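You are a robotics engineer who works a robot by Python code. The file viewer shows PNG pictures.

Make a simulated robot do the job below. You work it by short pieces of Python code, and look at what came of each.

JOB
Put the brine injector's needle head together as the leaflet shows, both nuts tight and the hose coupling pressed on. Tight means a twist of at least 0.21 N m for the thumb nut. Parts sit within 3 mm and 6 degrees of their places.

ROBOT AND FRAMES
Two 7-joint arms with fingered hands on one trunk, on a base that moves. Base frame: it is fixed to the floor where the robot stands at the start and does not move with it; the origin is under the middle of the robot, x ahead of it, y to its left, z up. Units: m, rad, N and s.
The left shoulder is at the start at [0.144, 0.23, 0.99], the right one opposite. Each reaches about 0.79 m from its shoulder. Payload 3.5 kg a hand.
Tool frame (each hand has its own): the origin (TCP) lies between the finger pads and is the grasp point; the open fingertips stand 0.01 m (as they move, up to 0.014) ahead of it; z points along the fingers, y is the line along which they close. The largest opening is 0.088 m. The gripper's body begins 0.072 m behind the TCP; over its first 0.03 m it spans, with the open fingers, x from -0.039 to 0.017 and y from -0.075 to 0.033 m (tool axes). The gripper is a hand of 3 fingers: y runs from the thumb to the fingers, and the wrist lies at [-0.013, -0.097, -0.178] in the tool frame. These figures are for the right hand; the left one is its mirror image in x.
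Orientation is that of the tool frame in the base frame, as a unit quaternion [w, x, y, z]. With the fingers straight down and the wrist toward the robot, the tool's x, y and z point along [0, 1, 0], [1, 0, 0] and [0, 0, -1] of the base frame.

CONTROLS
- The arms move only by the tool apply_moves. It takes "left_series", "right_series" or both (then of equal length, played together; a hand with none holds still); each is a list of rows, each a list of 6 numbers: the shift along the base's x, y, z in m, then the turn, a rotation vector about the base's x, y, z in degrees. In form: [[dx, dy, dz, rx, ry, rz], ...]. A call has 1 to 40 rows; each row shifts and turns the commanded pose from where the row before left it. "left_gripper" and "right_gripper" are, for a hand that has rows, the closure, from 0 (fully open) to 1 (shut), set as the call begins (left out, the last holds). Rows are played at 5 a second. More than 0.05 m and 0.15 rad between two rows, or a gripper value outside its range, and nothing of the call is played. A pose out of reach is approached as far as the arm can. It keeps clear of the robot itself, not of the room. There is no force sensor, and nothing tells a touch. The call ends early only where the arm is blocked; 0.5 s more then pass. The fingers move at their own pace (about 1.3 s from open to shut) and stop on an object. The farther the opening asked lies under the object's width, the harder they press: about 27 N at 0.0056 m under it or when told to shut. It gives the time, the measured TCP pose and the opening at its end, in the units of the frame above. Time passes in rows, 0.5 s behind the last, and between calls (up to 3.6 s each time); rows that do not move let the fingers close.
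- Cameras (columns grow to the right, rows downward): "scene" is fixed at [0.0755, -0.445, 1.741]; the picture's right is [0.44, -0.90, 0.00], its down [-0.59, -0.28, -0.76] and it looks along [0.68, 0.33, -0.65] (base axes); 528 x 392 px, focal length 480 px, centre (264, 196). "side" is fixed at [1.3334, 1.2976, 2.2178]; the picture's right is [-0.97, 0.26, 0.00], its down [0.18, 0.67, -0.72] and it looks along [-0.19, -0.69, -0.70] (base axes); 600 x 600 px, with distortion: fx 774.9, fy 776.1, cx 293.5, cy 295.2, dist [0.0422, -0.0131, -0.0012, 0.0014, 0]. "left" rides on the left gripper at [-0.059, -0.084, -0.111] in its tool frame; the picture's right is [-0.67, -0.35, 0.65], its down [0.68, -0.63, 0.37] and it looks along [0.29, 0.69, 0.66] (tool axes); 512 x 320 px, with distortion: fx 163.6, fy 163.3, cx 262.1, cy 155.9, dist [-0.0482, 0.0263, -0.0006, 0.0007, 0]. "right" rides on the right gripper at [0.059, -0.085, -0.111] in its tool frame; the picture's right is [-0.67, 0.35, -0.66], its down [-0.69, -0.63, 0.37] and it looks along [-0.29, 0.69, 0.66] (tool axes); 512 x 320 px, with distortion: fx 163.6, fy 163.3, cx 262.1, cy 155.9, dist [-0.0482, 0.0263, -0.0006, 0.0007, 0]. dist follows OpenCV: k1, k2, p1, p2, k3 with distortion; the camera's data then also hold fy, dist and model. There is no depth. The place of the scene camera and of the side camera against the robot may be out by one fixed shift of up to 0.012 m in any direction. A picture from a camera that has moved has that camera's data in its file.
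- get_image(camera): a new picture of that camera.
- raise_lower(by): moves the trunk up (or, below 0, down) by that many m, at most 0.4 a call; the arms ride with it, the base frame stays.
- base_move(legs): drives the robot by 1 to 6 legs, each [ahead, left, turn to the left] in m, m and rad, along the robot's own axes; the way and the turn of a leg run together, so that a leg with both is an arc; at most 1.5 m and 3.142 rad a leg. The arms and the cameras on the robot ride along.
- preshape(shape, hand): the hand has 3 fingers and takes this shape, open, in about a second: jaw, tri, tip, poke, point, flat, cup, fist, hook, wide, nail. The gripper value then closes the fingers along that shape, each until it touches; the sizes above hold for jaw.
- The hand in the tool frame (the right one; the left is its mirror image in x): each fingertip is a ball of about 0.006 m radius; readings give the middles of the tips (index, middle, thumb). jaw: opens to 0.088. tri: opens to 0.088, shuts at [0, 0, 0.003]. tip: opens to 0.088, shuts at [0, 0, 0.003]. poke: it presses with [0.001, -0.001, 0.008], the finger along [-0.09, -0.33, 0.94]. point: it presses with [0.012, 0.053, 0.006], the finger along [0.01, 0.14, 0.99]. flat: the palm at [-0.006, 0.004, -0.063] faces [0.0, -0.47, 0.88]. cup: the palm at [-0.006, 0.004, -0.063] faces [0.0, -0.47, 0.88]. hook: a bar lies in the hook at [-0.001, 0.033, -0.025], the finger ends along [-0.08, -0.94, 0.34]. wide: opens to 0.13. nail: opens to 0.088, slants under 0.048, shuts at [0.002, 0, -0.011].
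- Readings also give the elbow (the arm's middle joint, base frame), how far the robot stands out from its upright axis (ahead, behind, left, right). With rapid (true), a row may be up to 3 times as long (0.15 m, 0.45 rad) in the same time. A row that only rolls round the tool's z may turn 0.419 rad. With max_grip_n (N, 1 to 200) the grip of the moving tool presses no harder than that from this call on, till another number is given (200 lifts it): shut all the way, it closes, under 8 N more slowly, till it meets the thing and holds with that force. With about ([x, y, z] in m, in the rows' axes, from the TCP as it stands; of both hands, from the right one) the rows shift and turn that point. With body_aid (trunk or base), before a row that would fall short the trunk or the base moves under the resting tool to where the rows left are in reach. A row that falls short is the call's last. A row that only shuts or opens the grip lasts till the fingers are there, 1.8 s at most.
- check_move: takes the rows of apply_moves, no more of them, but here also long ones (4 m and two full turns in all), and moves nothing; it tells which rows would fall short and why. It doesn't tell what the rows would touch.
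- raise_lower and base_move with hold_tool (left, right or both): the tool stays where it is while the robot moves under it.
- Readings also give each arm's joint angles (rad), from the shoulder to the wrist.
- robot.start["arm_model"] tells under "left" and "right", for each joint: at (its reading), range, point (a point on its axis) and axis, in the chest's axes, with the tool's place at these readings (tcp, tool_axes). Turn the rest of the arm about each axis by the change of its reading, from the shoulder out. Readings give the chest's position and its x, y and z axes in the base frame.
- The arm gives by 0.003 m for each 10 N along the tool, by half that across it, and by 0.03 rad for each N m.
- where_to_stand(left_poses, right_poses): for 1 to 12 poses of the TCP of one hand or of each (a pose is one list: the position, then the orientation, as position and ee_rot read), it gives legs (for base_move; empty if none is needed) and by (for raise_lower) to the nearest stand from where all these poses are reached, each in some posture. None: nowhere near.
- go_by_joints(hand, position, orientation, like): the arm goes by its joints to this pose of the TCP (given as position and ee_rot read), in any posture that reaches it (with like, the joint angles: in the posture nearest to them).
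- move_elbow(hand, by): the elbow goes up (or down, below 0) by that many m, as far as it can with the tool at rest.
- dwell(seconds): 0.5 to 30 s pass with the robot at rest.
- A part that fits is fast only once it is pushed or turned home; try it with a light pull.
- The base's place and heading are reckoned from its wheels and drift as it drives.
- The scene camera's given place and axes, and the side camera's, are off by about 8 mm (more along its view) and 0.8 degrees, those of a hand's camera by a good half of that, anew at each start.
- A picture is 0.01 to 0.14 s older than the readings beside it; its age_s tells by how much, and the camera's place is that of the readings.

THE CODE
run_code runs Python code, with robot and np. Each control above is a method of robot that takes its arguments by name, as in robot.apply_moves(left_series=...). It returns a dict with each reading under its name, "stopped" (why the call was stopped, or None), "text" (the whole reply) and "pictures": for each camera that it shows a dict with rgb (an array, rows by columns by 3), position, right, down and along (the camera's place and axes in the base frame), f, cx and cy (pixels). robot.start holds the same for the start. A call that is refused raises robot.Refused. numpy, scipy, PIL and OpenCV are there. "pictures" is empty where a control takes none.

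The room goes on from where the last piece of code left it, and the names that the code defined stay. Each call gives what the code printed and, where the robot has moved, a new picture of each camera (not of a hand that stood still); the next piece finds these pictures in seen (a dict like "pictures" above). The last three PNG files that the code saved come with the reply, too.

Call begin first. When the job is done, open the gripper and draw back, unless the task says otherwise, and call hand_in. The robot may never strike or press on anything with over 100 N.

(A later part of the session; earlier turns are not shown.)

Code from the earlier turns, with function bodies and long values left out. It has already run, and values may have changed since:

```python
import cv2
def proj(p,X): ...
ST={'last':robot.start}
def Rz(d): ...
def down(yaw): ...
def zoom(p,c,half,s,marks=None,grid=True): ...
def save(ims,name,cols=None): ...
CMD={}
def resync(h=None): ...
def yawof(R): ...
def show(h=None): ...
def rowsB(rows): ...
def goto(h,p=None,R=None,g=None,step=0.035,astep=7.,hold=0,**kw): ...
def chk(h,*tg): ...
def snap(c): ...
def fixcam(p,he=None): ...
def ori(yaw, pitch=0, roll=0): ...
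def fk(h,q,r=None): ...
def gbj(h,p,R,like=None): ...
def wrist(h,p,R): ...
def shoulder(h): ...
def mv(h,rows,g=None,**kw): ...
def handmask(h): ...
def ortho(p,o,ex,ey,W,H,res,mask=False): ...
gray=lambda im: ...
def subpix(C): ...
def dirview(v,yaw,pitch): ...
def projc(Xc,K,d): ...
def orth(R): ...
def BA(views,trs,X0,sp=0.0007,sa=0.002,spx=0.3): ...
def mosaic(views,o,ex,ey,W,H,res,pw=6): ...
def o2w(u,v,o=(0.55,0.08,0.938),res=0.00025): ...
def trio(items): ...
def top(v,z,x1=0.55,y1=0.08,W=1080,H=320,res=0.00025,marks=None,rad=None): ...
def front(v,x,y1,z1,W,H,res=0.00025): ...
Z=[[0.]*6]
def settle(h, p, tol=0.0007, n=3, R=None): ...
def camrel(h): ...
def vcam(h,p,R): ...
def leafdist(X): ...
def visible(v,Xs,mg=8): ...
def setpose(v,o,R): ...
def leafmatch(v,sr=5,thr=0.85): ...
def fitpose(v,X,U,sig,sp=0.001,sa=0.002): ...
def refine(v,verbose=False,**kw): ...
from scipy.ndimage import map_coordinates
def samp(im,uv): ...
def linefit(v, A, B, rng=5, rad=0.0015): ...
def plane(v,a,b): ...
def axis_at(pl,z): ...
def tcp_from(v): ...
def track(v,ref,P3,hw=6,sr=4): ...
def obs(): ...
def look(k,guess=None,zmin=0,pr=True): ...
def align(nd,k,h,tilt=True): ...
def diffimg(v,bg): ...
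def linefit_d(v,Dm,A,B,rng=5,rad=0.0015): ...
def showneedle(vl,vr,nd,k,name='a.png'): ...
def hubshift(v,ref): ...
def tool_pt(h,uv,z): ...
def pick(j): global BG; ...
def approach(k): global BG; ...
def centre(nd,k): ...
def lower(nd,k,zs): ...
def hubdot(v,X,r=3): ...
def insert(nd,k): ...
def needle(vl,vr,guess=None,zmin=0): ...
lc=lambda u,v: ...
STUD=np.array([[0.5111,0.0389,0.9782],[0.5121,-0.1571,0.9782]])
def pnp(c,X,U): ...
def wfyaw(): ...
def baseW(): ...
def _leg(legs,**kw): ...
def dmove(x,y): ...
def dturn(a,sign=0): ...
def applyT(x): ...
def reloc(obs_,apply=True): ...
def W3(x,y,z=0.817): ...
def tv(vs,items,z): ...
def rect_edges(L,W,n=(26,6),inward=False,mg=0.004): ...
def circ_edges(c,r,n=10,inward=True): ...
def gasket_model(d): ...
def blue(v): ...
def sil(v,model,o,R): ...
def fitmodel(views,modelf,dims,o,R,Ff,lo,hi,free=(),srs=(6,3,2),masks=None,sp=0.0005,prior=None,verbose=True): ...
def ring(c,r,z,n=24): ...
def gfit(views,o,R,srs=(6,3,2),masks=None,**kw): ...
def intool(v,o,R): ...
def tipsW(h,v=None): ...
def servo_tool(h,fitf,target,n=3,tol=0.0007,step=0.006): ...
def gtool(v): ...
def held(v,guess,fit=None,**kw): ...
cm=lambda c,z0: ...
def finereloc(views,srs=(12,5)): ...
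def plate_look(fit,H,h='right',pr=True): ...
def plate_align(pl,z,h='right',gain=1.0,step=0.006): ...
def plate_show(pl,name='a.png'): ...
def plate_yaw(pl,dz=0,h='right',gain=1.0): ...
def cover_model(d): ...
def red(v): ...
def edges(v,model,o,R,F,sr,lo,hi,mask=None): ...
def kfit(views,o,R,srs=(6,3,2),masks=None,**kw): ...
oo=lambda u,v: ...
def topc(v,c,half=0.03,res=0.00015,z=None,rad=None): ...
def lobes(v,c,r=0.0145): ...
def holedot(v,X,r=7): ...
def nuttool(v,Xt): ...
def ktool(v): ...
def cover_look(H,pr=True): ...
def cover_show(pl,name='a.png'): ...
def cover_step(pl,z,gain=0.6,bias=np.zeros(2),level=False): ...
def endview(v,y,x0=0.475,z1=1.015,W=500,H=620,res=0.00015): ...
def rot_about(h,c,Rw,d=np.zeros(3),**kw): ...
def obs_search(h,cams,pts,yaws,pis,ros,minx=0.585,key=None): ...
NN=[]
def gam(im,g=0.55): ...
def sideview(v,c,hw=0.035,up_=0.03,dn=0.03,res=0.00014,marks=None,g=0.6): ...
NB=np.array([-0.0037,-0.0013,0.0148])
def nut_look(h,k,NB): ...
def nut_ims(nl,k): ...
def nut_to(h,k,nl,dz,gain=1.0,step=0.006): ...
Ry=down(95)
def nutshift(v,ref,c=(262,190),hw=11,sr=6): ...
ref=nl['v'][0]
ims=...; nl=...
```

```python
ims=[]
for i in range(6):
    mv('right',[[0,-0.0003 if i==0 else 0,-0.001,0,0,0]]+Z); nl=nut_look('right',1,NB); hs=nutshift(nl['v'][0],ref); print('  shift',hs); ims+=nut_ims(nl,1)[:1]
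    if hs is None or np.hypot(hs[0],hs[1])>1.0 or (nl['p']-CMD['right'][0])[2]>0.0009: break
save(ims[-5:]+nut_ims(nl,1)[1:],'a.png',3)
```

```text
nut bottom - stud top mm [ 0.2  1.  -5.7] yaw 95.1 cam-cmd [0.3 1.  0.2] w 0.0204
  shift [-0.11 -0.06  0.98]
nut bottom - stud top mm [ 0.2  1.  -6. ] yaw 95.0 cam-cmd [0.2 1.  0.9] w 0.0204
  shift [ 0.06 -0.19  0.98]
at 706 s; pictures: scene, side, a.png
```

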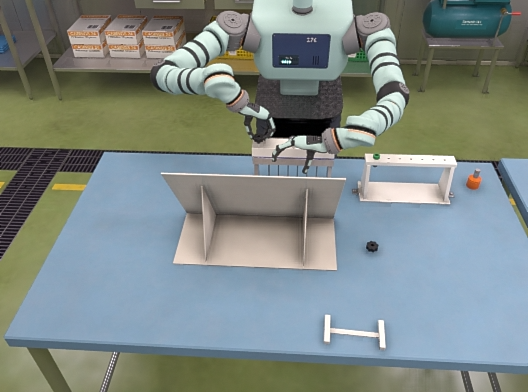

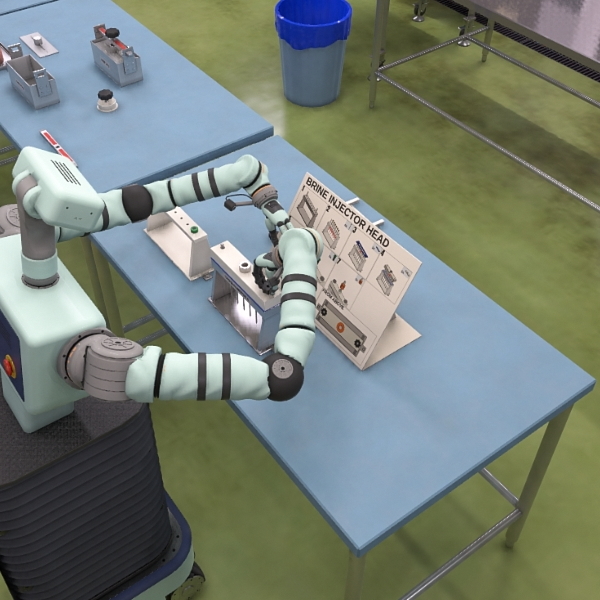

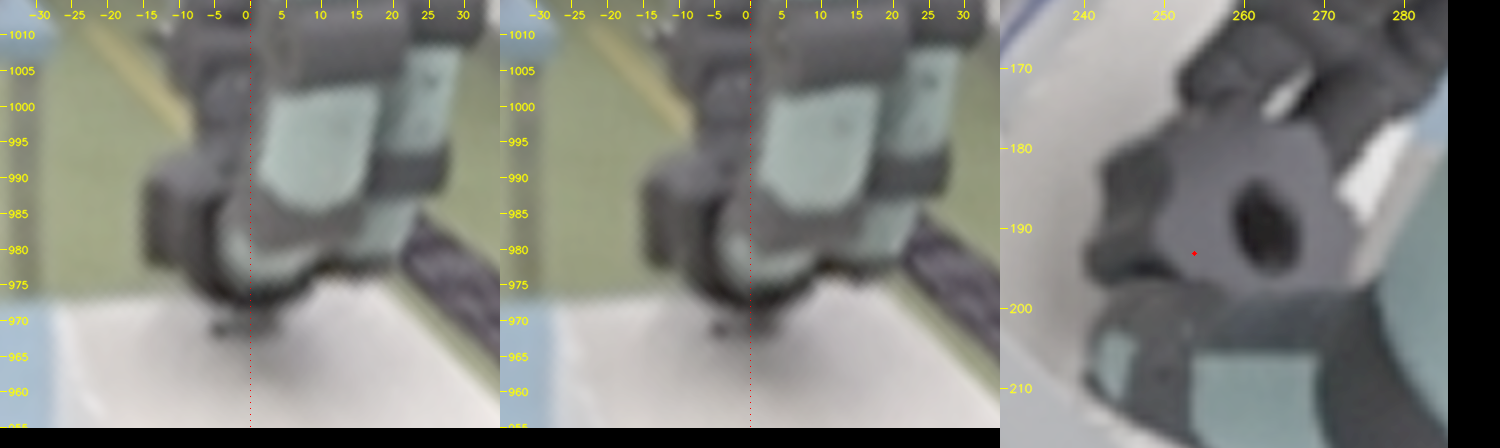

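```python
def turn(h,dyaw,NB,dz=0,astep=6.,g=None,dxy=np.zeros(2),**kw):
    p,R=CMD[h]; c=p+R@np.r_[NB[:2],0]; n=int(np.ceil(abs(dyaw)/astep)); rows=[]; pp=p
    for i in range(1,n+1):
        q=c-Rz(dyaw*i/n)@R@np.r_[NB[:2],0]+np.r_[dxy,dz]*i/n; rows.append([*(q-pp),0,0,dyaw/n]); pp=q
    return mv(h,rows,g,**kw)
ims=[]
for i in range(3):
    turn('right',-48,NB,-0.0002,dxy=-0.3*(nl['b']-STUD[1])[:2]); nl=nut_look('right',1,NB); print('  shift',nutshift(nl['v'][0],ref),np.round(ST['last']['right_joint angles'],2)); ims+=nut_ims(nl,1)
save(ims,'a.png',2)
```

```text
nut bottom - stud top mm [ 1.7  0.1 -6.8] yaw 47.3 cam-cmd [1.6 0.5 0.3] w 0.0205
  shift [ 0.14 -0.84  0.87] [ 1.35  1.06 -0.85  1.97  1.76 -1.41  0.76]
nut bottom - stud top mm [ 0.3  0.6 -5.8] yaw -0.9 cam-cmd [0.8 1.  1.5] w 0.0205
  shift [-0.39 -0.88  0.89] [ 1.6   1.   -1.14  2.07  1.62 -1.85  2.01]
nut bottom - stud top mm [ 0.4  1.4 -6.2] yaw -48.5 cam-cmd [1.1 2.1 1.2] w 0.0191
  shift [-0.6  -1.01  0.72] [ 1.98  0.81 -1.56  1.84  2.13 -2.19  3.02]
at 712 s; pictures: scene, right, side, a.png
```

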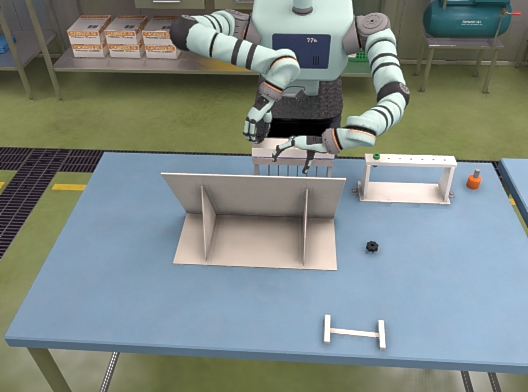

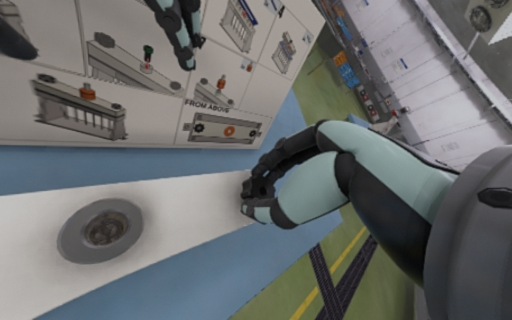

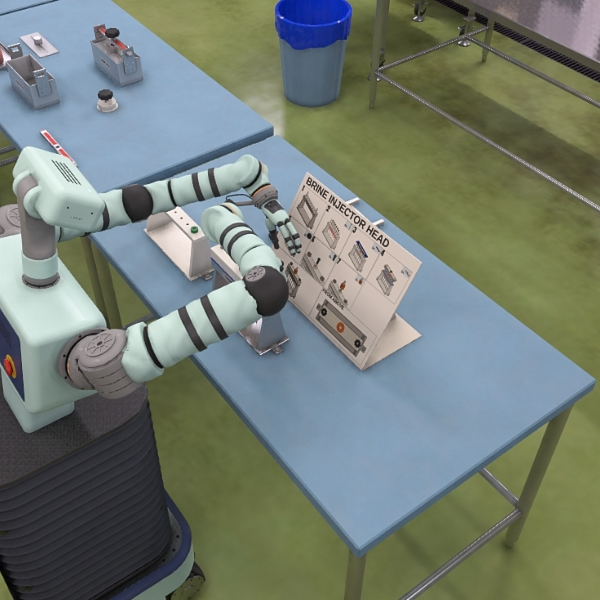

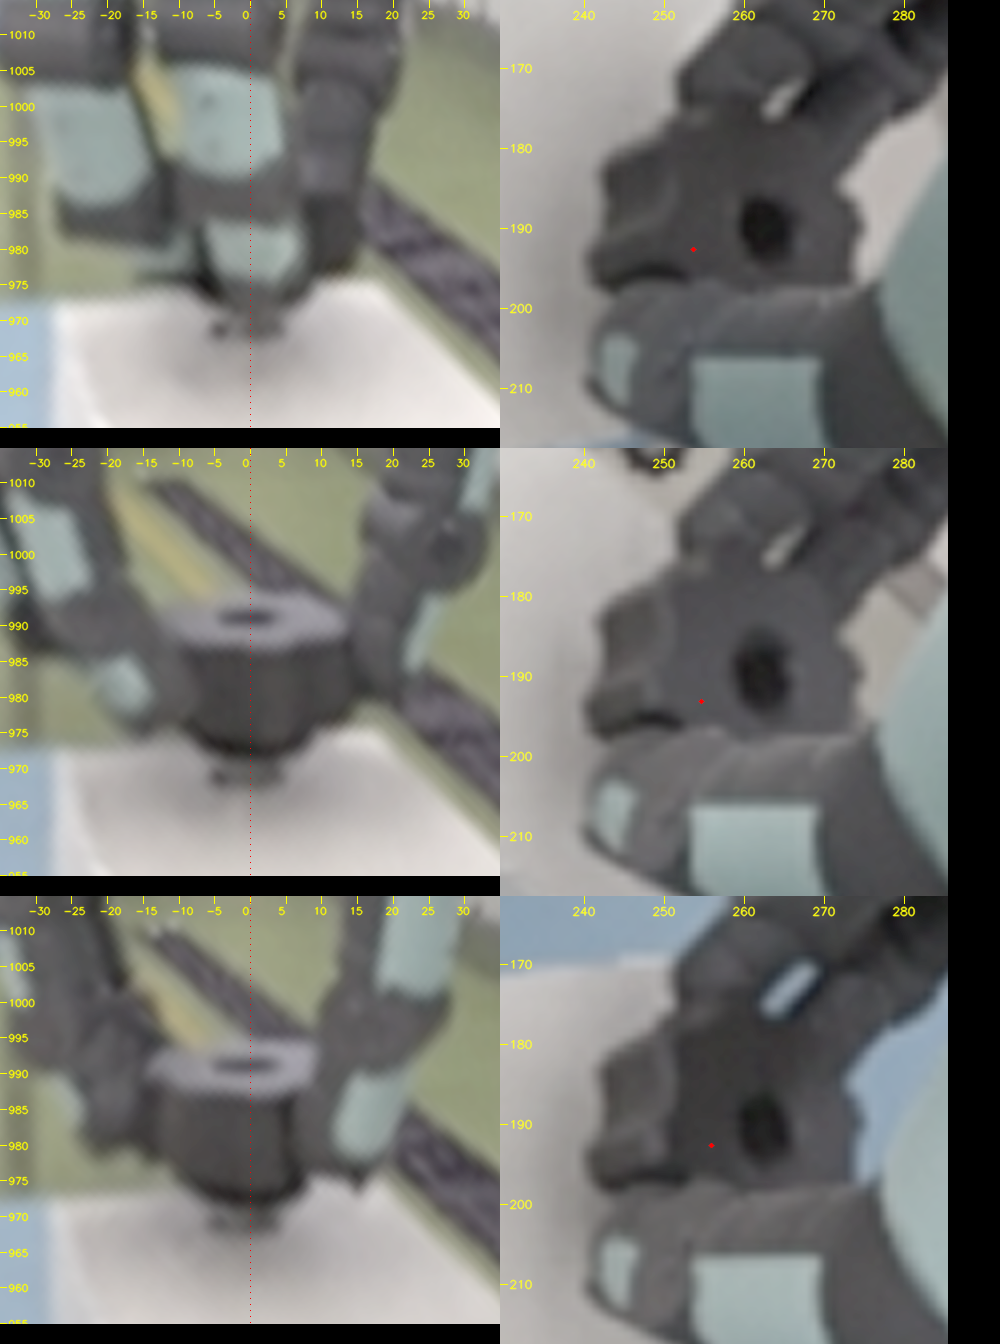

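```python
def nut_z(vo,k,zg=0.991):
    # height of the dark hole in the nut's top, from the side view
    c=STUD[k]; d=c-vo['position']; d[2]=0; d/=np.linalg.norm(d); ri=np.array([d[1],-d[0],0]); res=0.0001; o=np.r_[c[:2],zg+0.005]-ri*0.0025
    g=gray(ortho(vo,o,ri,[0,0,-1],50,100,res)).mean(1); g2=cv2.GaussianBlur(g[:,None],(0,0),2).ravel(); s=np.array([min(g2[max(0,i-22):i].max(),g2[i:i+22].max())-g2[i] if i>0 else 0 for i in range(100)]); i=int(np.argmax(s))
    return round(o[2]-i*res,4),round(float(s[i]),1)
print(nut_z(nl['v'][1],1)); ims=nut_ims(nl,1)[:1]
for i in range(2):
    mv('right',[[0,0,0.002,0,0,0]]+Z); nl=nut_look('right',1,NB); print(nut_z(nl['v'][1],1)); ims+=nut_ims(nl,1)[:1]
save(ims,'a.png')
```

```text
(np.float64(0.991), 54.5)
nut bottom - stud top mm [ 0.3  0.5 -5.4] yaw -48.9 cam-cmd [1.  1.1 0.1] w 0.019
(np.float64(0.9911), 56.5)
nut bottom - stud top mm [-0.1  0.1 -4.5] yaw -48.7 cam-cmd [ 0.6  0.8 -1.1] w 0.0187
(np.float64(0.9911), 55.6)
at 713 s; pictures: scene, side, a.png
```

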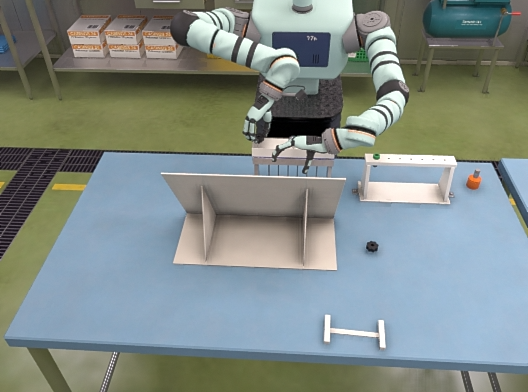

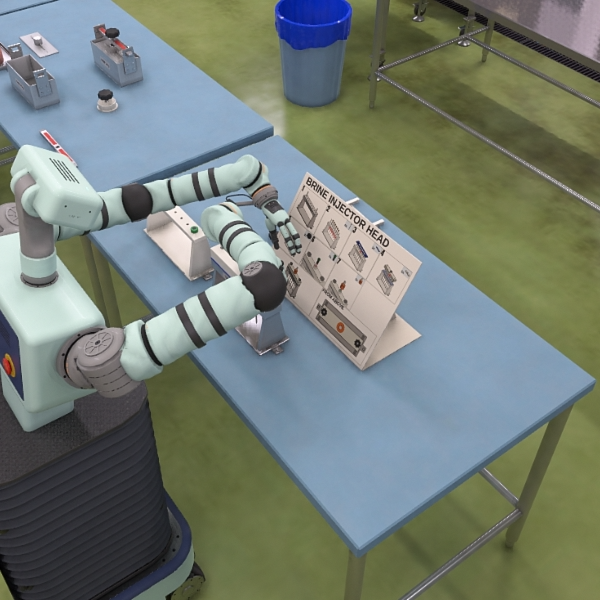

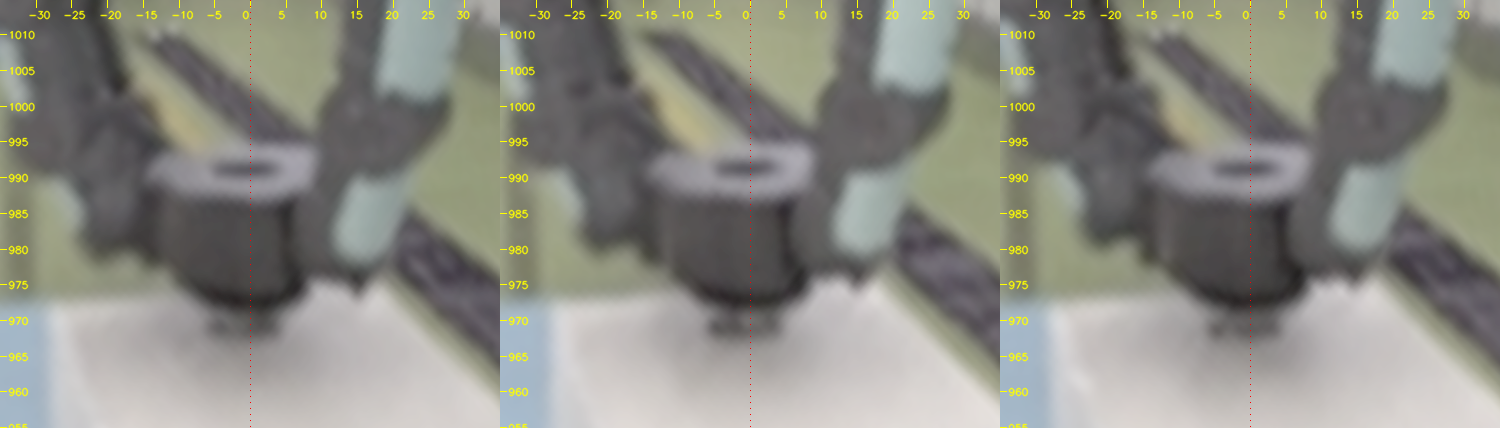

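```python
Z0=np.zeros(3)
def lobephase(v,k,zt):
    c=np.r_[STUD[k][:2],zt]; a=np.arange(192)*2*np.pi/192; out=[]
    u=proj(v,np.c_[c[0]+0.0143*np.cos(a),c[1]+0.0143*np.sin(a),np.full(192,zt)]); g=map_coordinates(gray(v['rgb']),[u[:,1],u[:,0]],order=1)
    return a,g
def nut_top_im(v,k,zt): return gam(topc(v,np.r_[STUD[k][:2],zt],half=0.026,res=0.00016,rad=0.015),0.6)
def centre_on(h,k,z,tol=0.0008,n=2):
    for i in range(n+1):
        v=refine(snap(h)); p,R=tcp_from(v); e=np.r_[STUD[k][:2],z]-p
        if np.abs(e).max()<tol or i==n: break
        goto(h,CMD[h][0]+e*0.8,step=0.004,hold=1)
    return v,p,R
mv('right',Z,0.45); ZN=0.9898
goto('right',np.r_[STUD[1][:2],ZN-0.0025],step=0.003); turn('right',45-yawof(CMD['right'][1]),Z0,astep=8); v,p,R=centre_on('right',1,ZN-0.0025); vo=refine(snap('left')); print(nut_z(vo,1))
turn('right',45,Z0,astep=8); v2,p,R=centre_on('right',1,ZN-0.0025); print(yawof(R))
print(lobes(v,np.r_[STUD[1][:2],ZN]),lobes(v2,np.r_[STUD[1][:2],ZN]))
save([nut_top_im(v,1,ZN),nut_top_im(v2,1,ZN),sideview(vo,STUD[1],up_=0.025,dn=0.02)],'a.png')
```

```text
(np.float64(0.991), 59.8)
90.18055885938007
(np.float64(38.83890310304035), np.float64(24.934759162753224)) (np.float64(39.587160930257966), np.float64(10.196711965724251))
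at 721 s; pictures: scene, right, side, a.png
```

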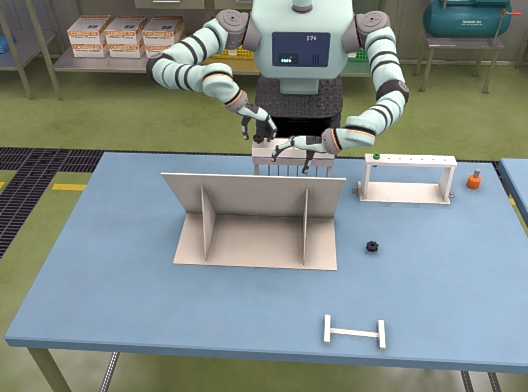

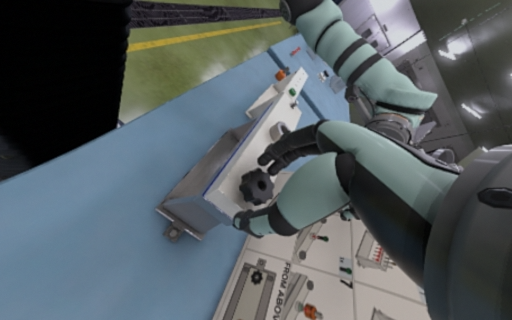

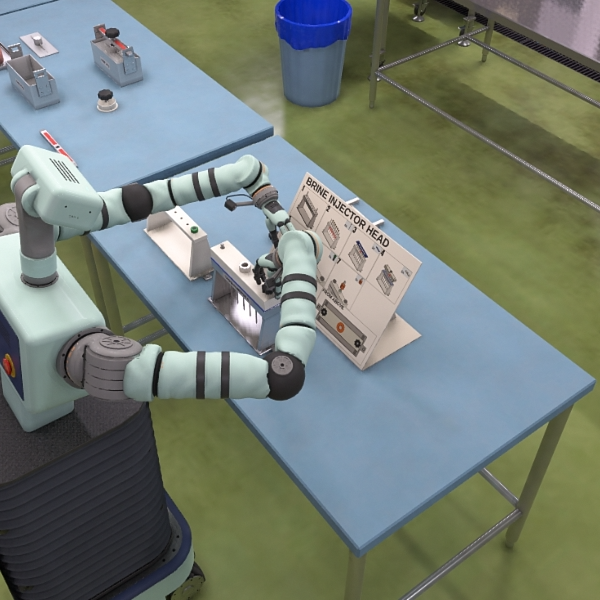

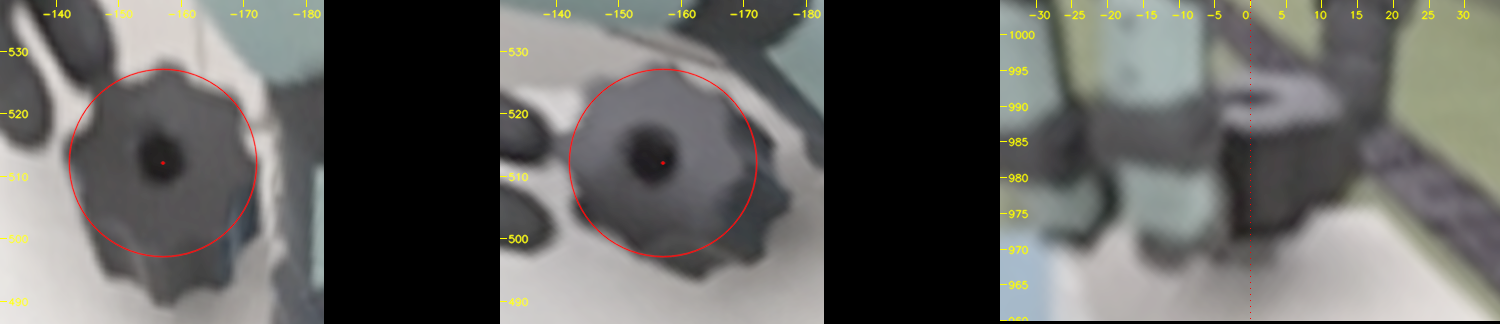

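```python
NS={1:dict(z=0.991,ph=41.,tot=144.)}
def measure_nut(h,k,yaws):
    o_=('left' if h=='right' else 'right'); zs=[];phs=[]; ims=[]
    for y in yaws:
        turn(h,y-yawof(CMD[h][1]),Z0,astep=8); v=refine(snap(h)); vo=refine(snap(o_)); z,c=nut_z(vo,k,NS[k]['z']-0.001)
        if c>25: zs.append(z)
        ph=lobes(v,np.r_[STUD[k][:2],zs[-1] if zs else NS[k]['z']]); phs.append(ph); ims+=[nut_top_im(v,k,zs[-1] if zs else NS[k]['z'])]
        if len(ims)==1: ims.append(sideview(vo,STUD[k],up_=0.022,dn=0.023))
    ph=np.degrees(np.angle(sum(a*np.exp(8j*np.radians(p)) for p,a in phs)))/8%45
    return (np.mean(zs) if zs else None),ph,phs,ims
def stroke(h,k,y0,dy,F=10,dz=-0.0004,myaws=(0,45)):
    turn(h,y0-yawof(CMD[h][1]),Z0,astep=8); v,p,R=centre_on(h,k,NS[k]['z']-0.0025)
    mv(h,Z,1.0,max_grip_n=F); mv(h,Z); w0=ST['last'][h+'_width']
    r=turn(h,dy,Z0,dz,astep=7); w1=r[h+'_width']; v=refine(snap(h)); p,R=tcp_from(v); lag=yawof(R)-yawof(CMD[h][1]); im0=gam(zoom(v,(260,190),22,7.4),0.6)
    mv(h,Z,0.45); z,ph,phs,ims=measure_nut(h,k,myaws); exp=(NS[k]['ph']+dy)%45; d=(ph-exp+22.5)%45-22.5
    print('stroke %.0f..%.0f F%d w %.4f %.4f lag %.2f z %s phase %.1f (lost %.1f mod 45)'%(y0,y0+dy,F,w0,w1,lag,z,ph,d),np.round(phs,1).tolist(),'err',np.round((p-np.r_[STUD[k][:2],p[2]])[:2]*1000,1))
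    if z is not None: NS[k]['z']=z
    NS[k]['ph']=ph; NS[k]['tot']-=dy+d; return [im0]+ims,d
def start_yaw(k,lo): return lo+(NS[k]['ph']-lo)%45
ims=[]
for i in range(2):
    y0=start_yaw(1,70); im,d=stroke('right',1,y0,-(y0+44)); ims+=im
save(ims,'a.png',4)
```

```text
stroke 86..-44 F10 w 0.0241 0.0249 lag -0.04 z 0.9905 phase 2.4 (lost 1.4 mod 45) [[2.9, 14.3], [2.1, 18.5]] err [-0.1  0.5]
stroke 92..-44 F10 w 0.0249 0.0238 lag 0.22 z 0.9901 phase 5.6 (lost 4.6 mod 45) [[5.1, 14.2], [5.9, 17.5]] err [0.2 0.8]
at 746 s; pictures: scene, right, side, a.png
```

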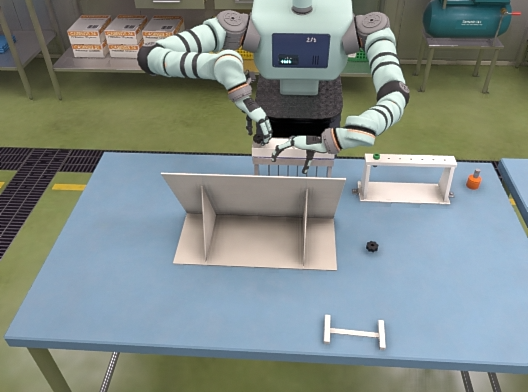

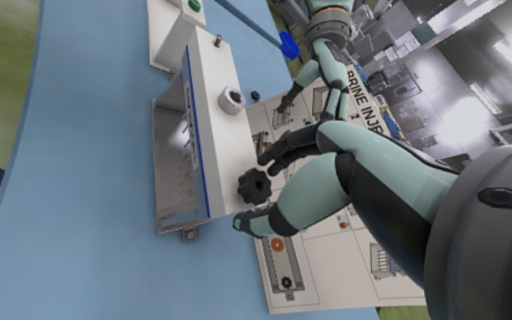

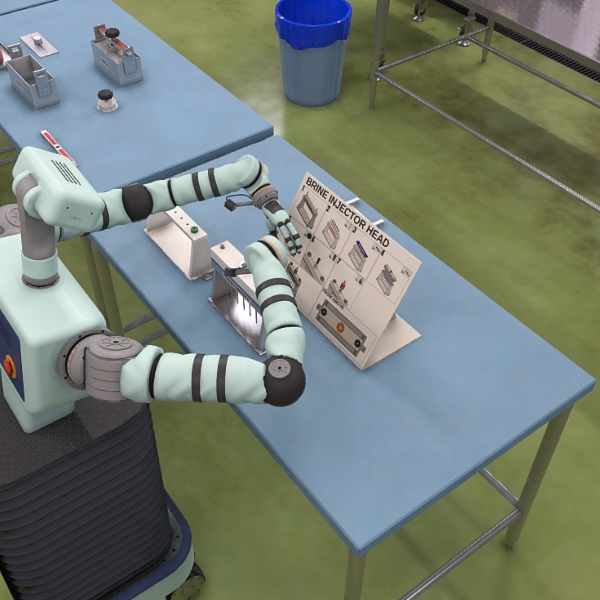

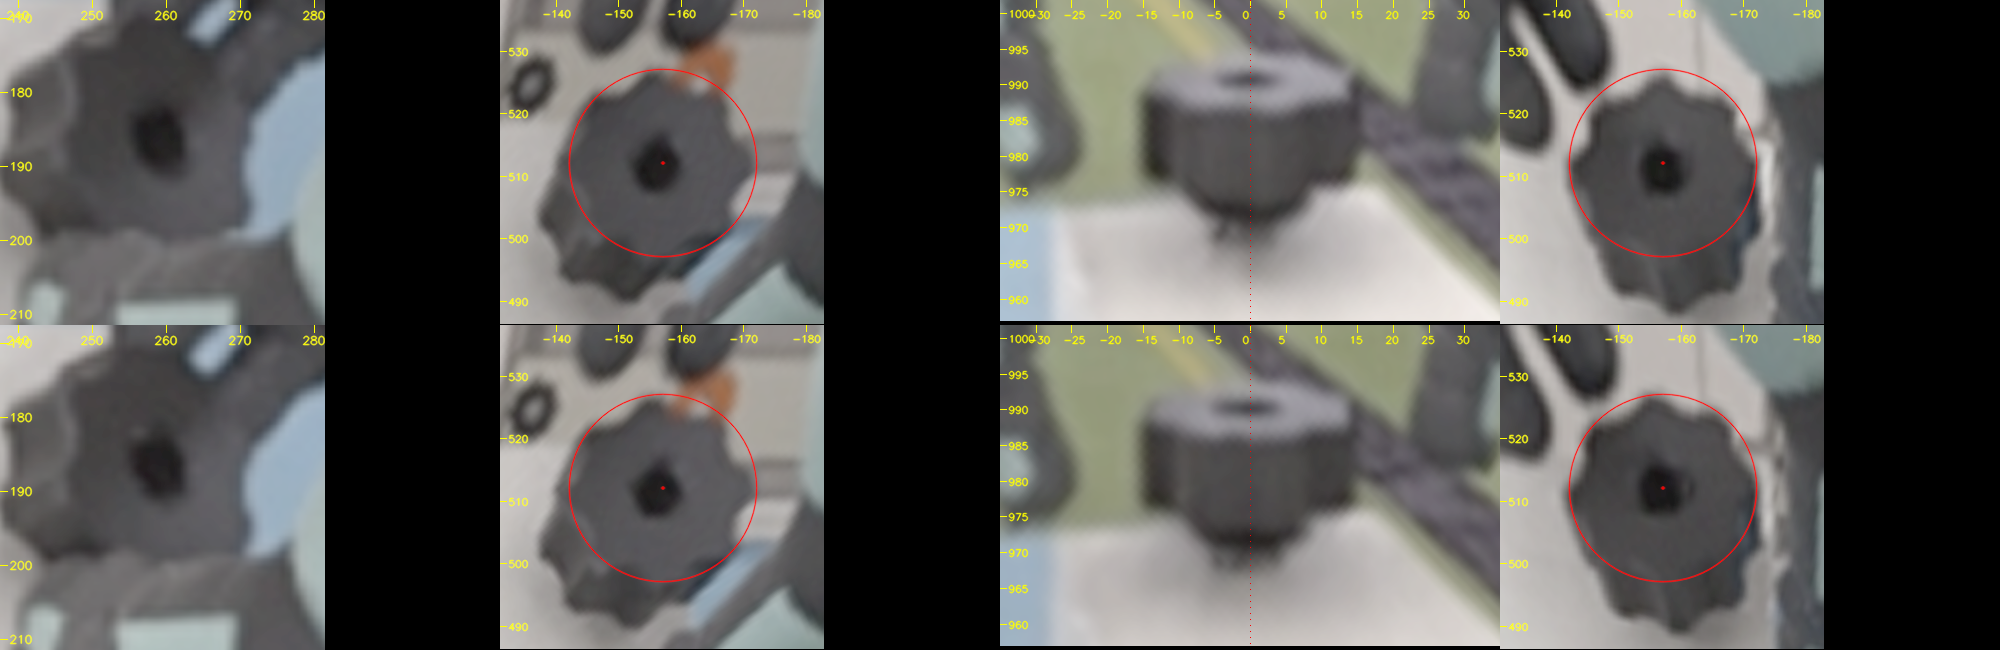

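```python
import inspect
print(NS)
show('right'); show('left')
```

```text
{1: {'z': np.float64(0.9901), 'ph': np.float64(5.564453593576476), 'tot': np.float64(404.43554640642355)}}
right p [ 0.5124 -0.1588  0.9877] err mm [ 0.9 -1.1  1. ] z [-0.0035  0.0053 -1.    ] yaw 45.08 w 0.0485 q [ 1.42  1.12 -0.96  1.98  1.76 -1.32  0.78] elb [ 0.31 -0.48  1.12]
left p [ 0.6257 -0.0653  0.9831] err mm [-1.4 -0.7 -0.3] z [ 0.0027 -0.4536 -0.8912] yaw -90.14 w 0.0764 q [ 1.41  0.45 -0.63  0.87  2.36 -1.45 -0.7 ] elb [0.38 0.22 1.05]
at 746 s; pictures: none, as the robot has not moved
```

```python
ims=[]
for i in range(3):
    y0=start_yaw(1,60); im,d=stroke('right',1,y0,-(y0+44)); ims+=im
print(NS)
save(ims,'a.png',4)
```

```text
stroke 96..-44 F10 w 0.0273 0.0247 lag 0.19 z 0.98975 phase 5.2 (lost 4.2 mod 45) [[4.8, 13.4], [5.6, 16.5]] err [-0.5  1. ]
stroke 95..-44 F10 w 0.0264 0.0244 lag 0.07 z 0.9892 phase 5.4 (lost 4.4 mod 45) [[5.0, 13.6], [5.8, 16.6]] err [-0.2  1. ]
stroke 95..-44 F10 w 0.0244 0.0226 lag 0.15 z 0.9887 phase 0.1 (lost -0.9 mod 45) [[1.6, 12.3], [44.0, 16.5]] err [0.2 0.5]
{1: {'z': np.float64(0.9887), 'ph': np.float64(0.13173729560016123), 'tot': np.float64(814.8682627043997)}}
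at 786 s; pictures: scene, side, a.png
```

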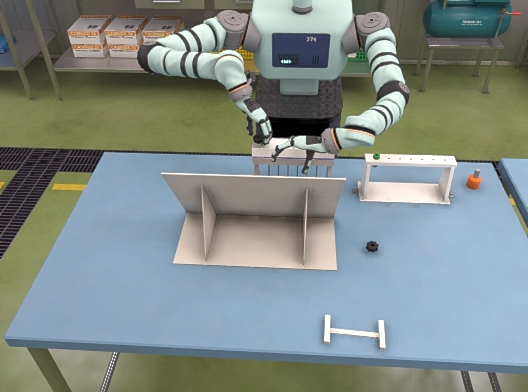

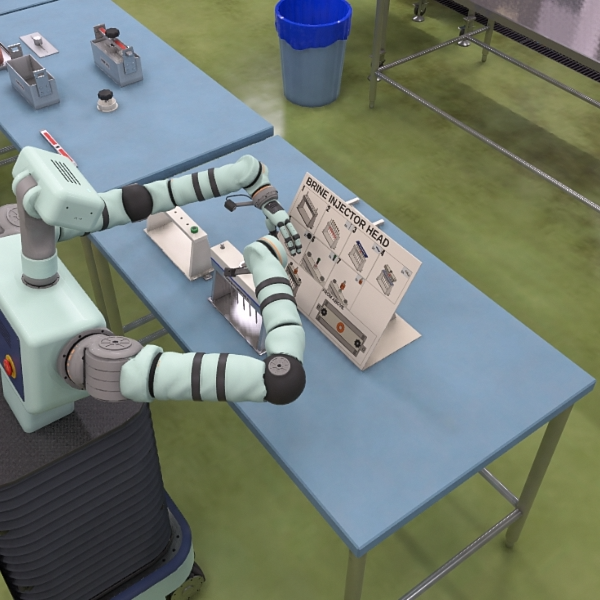

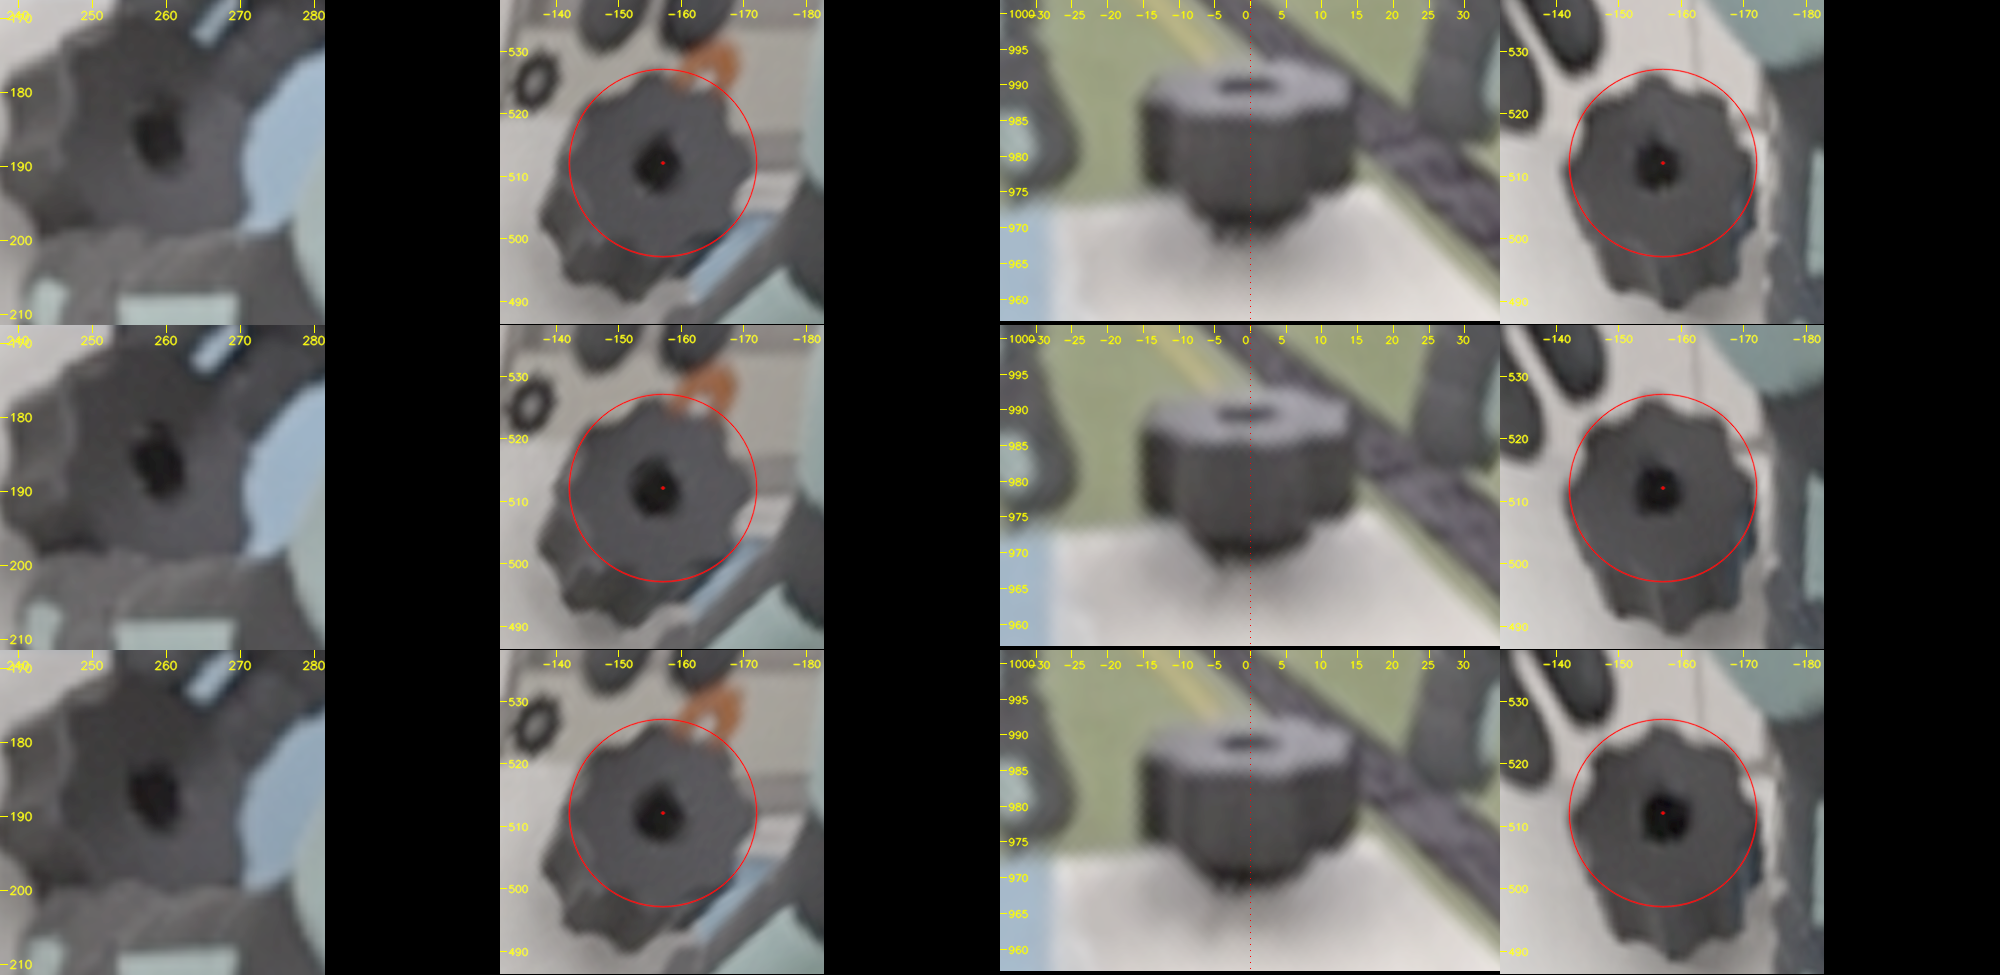

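```python
ims=[]
for i in range(5):
    z0=NS[1]['z']
    y0=start_yaw(1,58); im,d=stroke('right',1,y0,-(y0+44)); ims+=im
    if abs(d)>9 or z0-NS[1]['z']<0.0002: break
print(NS)
save(ims,'a.png',4)
```

```text
stroke 90..-44 F10 w 0.0232 0.0239 lag 0.10 z 0.98825 phase 2.7 (lost 1.7 mod 45) [[5.6, 13.0], [40.8, 6.3]] err [0.4 1. ]
stroke 93..-44 F10 w 0.0249 0.0227 lag 0.19 z 0.9876 phase 5.0 (lost 4.0 mod 45) [[6.1, 14.0], [4.4, 22.8]] err [0.4 0.6]
stroke 95..-44 F10 w 0.0262 0.0248 lag 0.32 z 0.98735 phase 5.1 (lost 4.1 mod 45) [[8.1, 12.5], [2.1, 12.7]] err [1.  1.1]
stroke 95..-44 F10 w 0.0245 0.0248 lag -0.02 z 0.9867 phase 2.9 (lost 1.9 mod 45) [[3.0, 15.1], [2.9, 18.0]] err [-0.6  0.1]
stroke 93..-44 F10 w 0.0255 0.0210 lag 0.25 z 0.98645 phase 12.8 (lost 11.8 mod 45) [[12.5, 13.8], [13.1, 18.3]] err [0.5 0.5]
{1: {'z': np.float64(0.98645), 'ph': np.float64(12.796342956056241), 'tot': np.float64(1477.2036570439436)}}
at 852 s; pictures: scene, side, a.png
```

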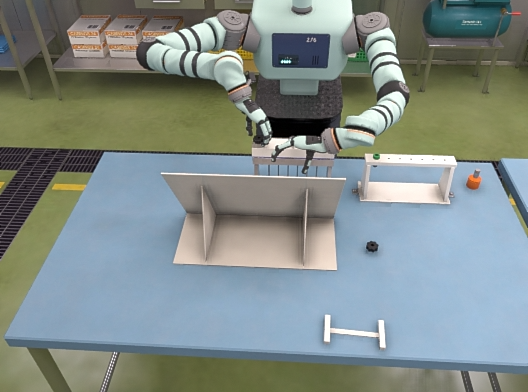

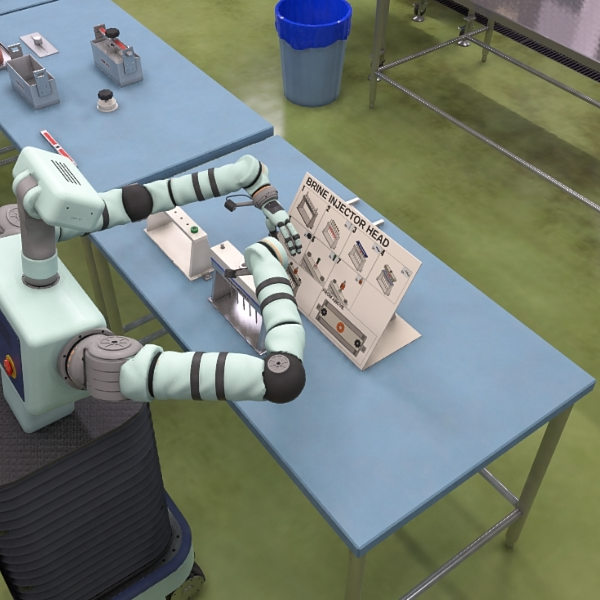

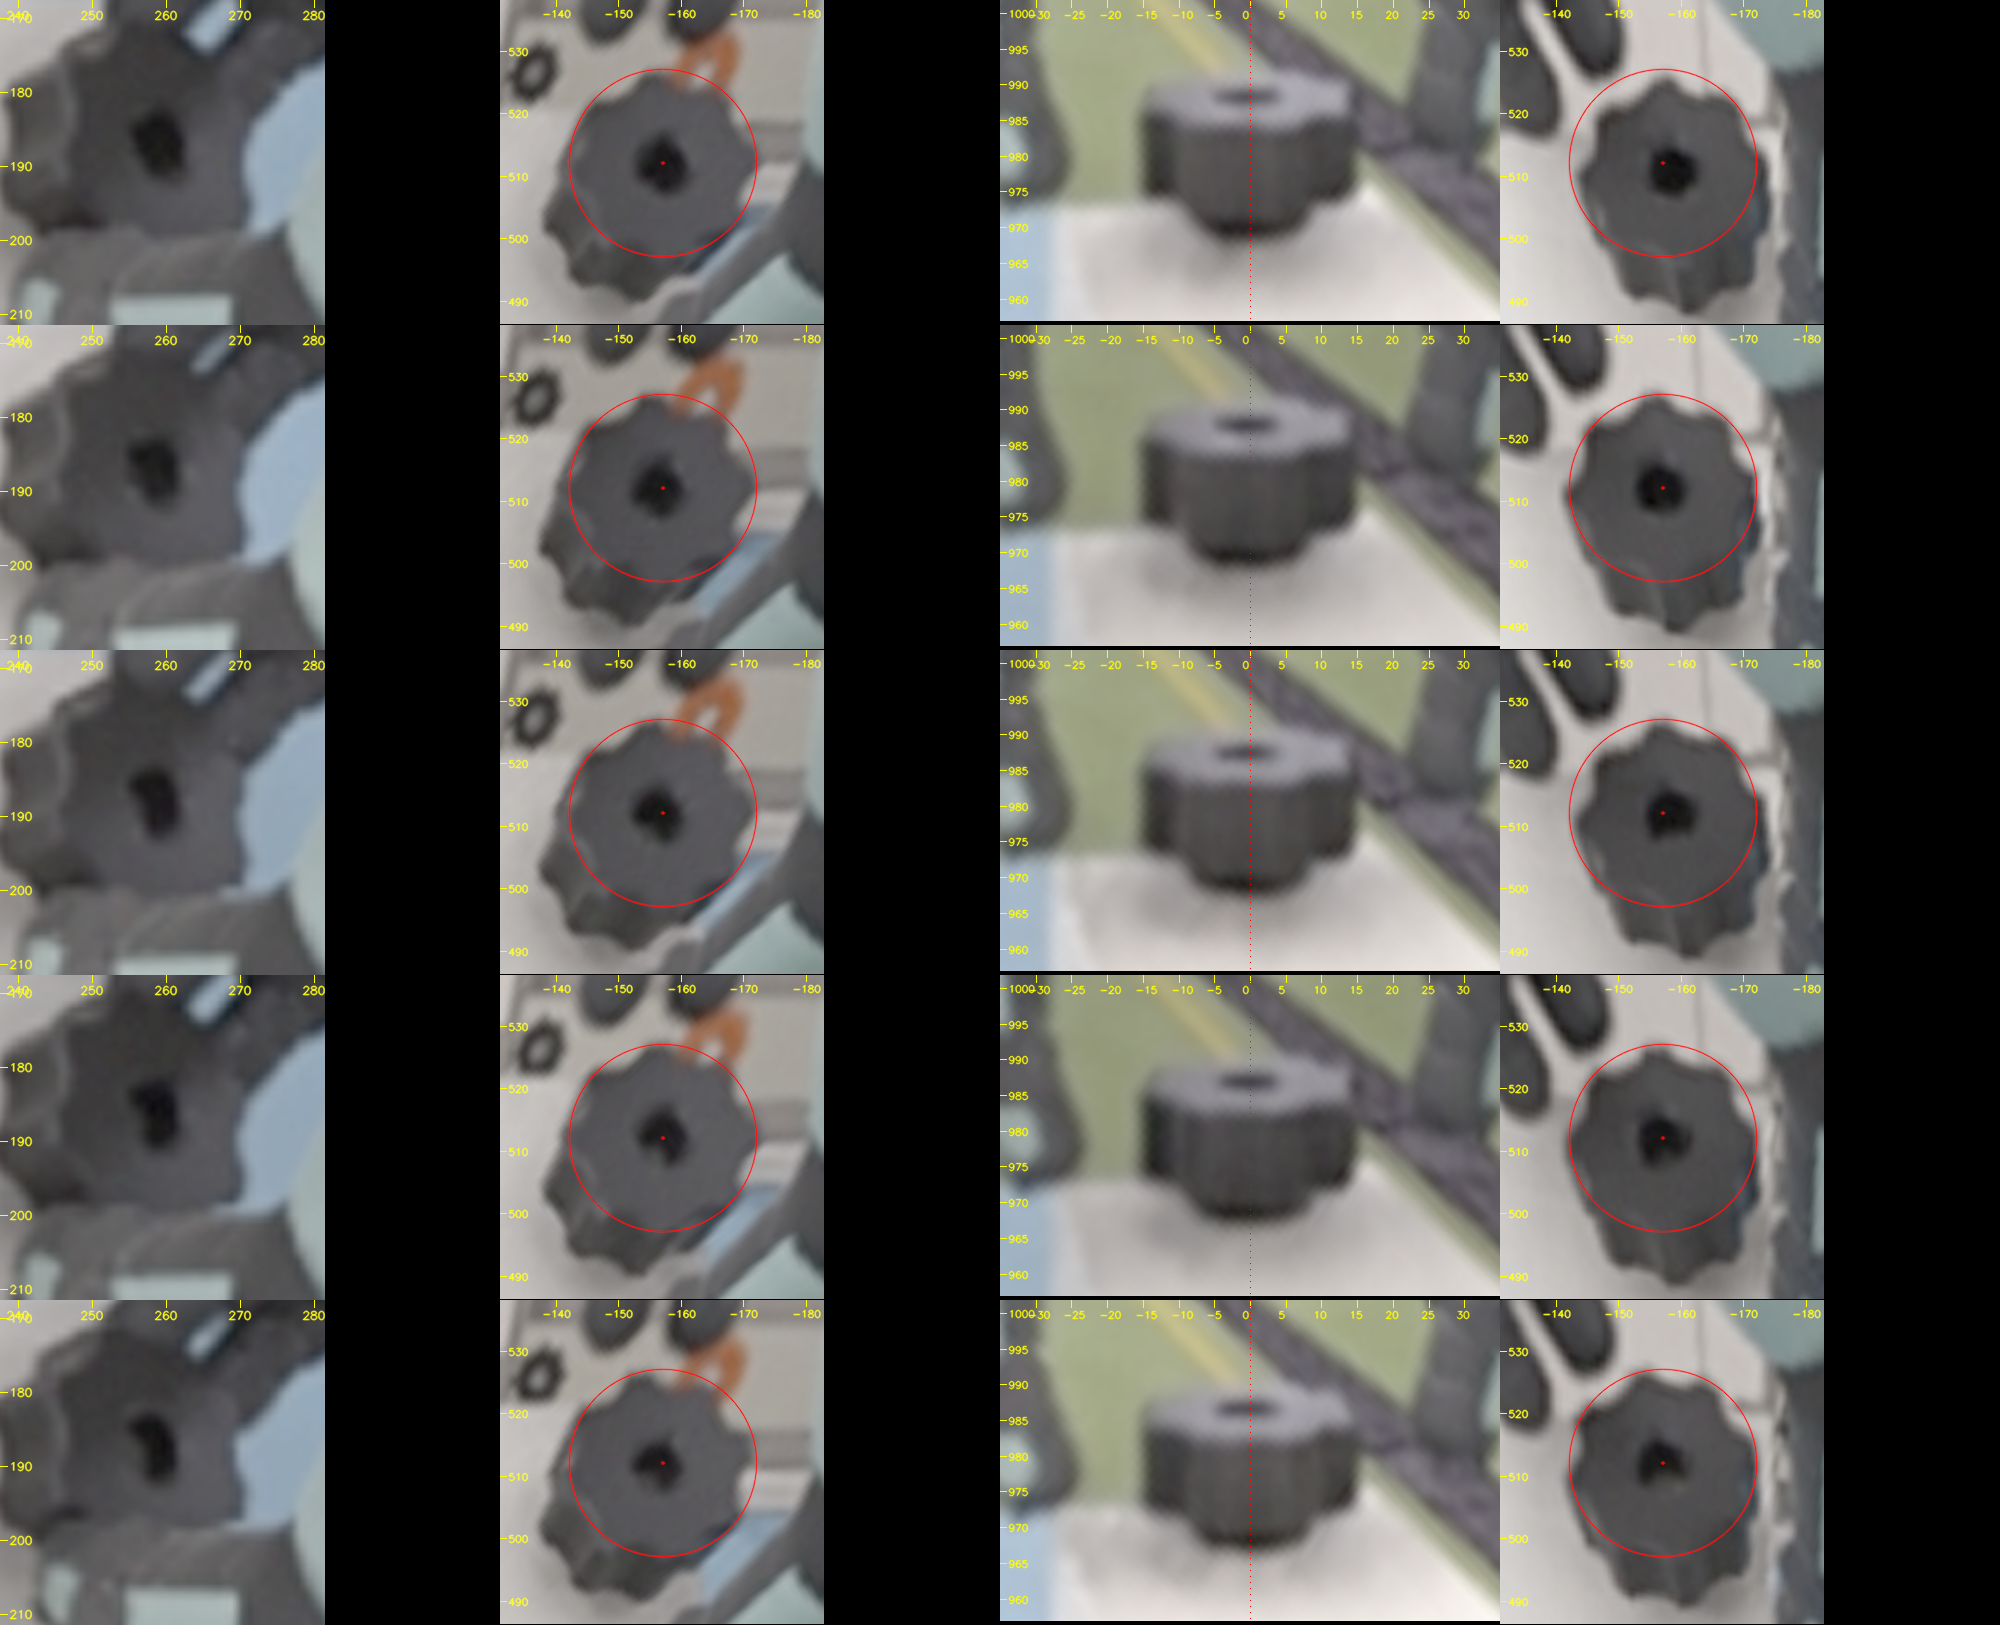

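```python
ims=[]
for i in range(4):
    z0=NS[1]['z']
    y0=start_yaw(1,56); im,d=stroke('right',1,y0,-(y0+44)); ims+=im
    if abs(d)>14 or z0-NS[1]['z']<0.00012: break
print(NS)
save(ims,'a.png',4)
```

```text
stroke 58..-44 F10 w 0.0265 0.0246 lag 0.50 z 0.9863 phase 36.5 (lost -9.5 mod 45) [[34.4, 8.7], [37.2, 22.8]] err [-0.4 -0.3]
stroke 81..-44 F10 w 0.0260 0.0164 lag 0.18 z 0.98615 phase 18.8 (lost 17.8 mod 45) [[18.4, 16.5], [19.3, 13.6]] err [-0.7 -4.8]
{1: {'z': np.float64(0.98615), 'ph': np.float64(18.800861107548503), 'tot': np.float64(1696.1991388924514)}}
at 874 s; pictures: scene, side, a.png
```

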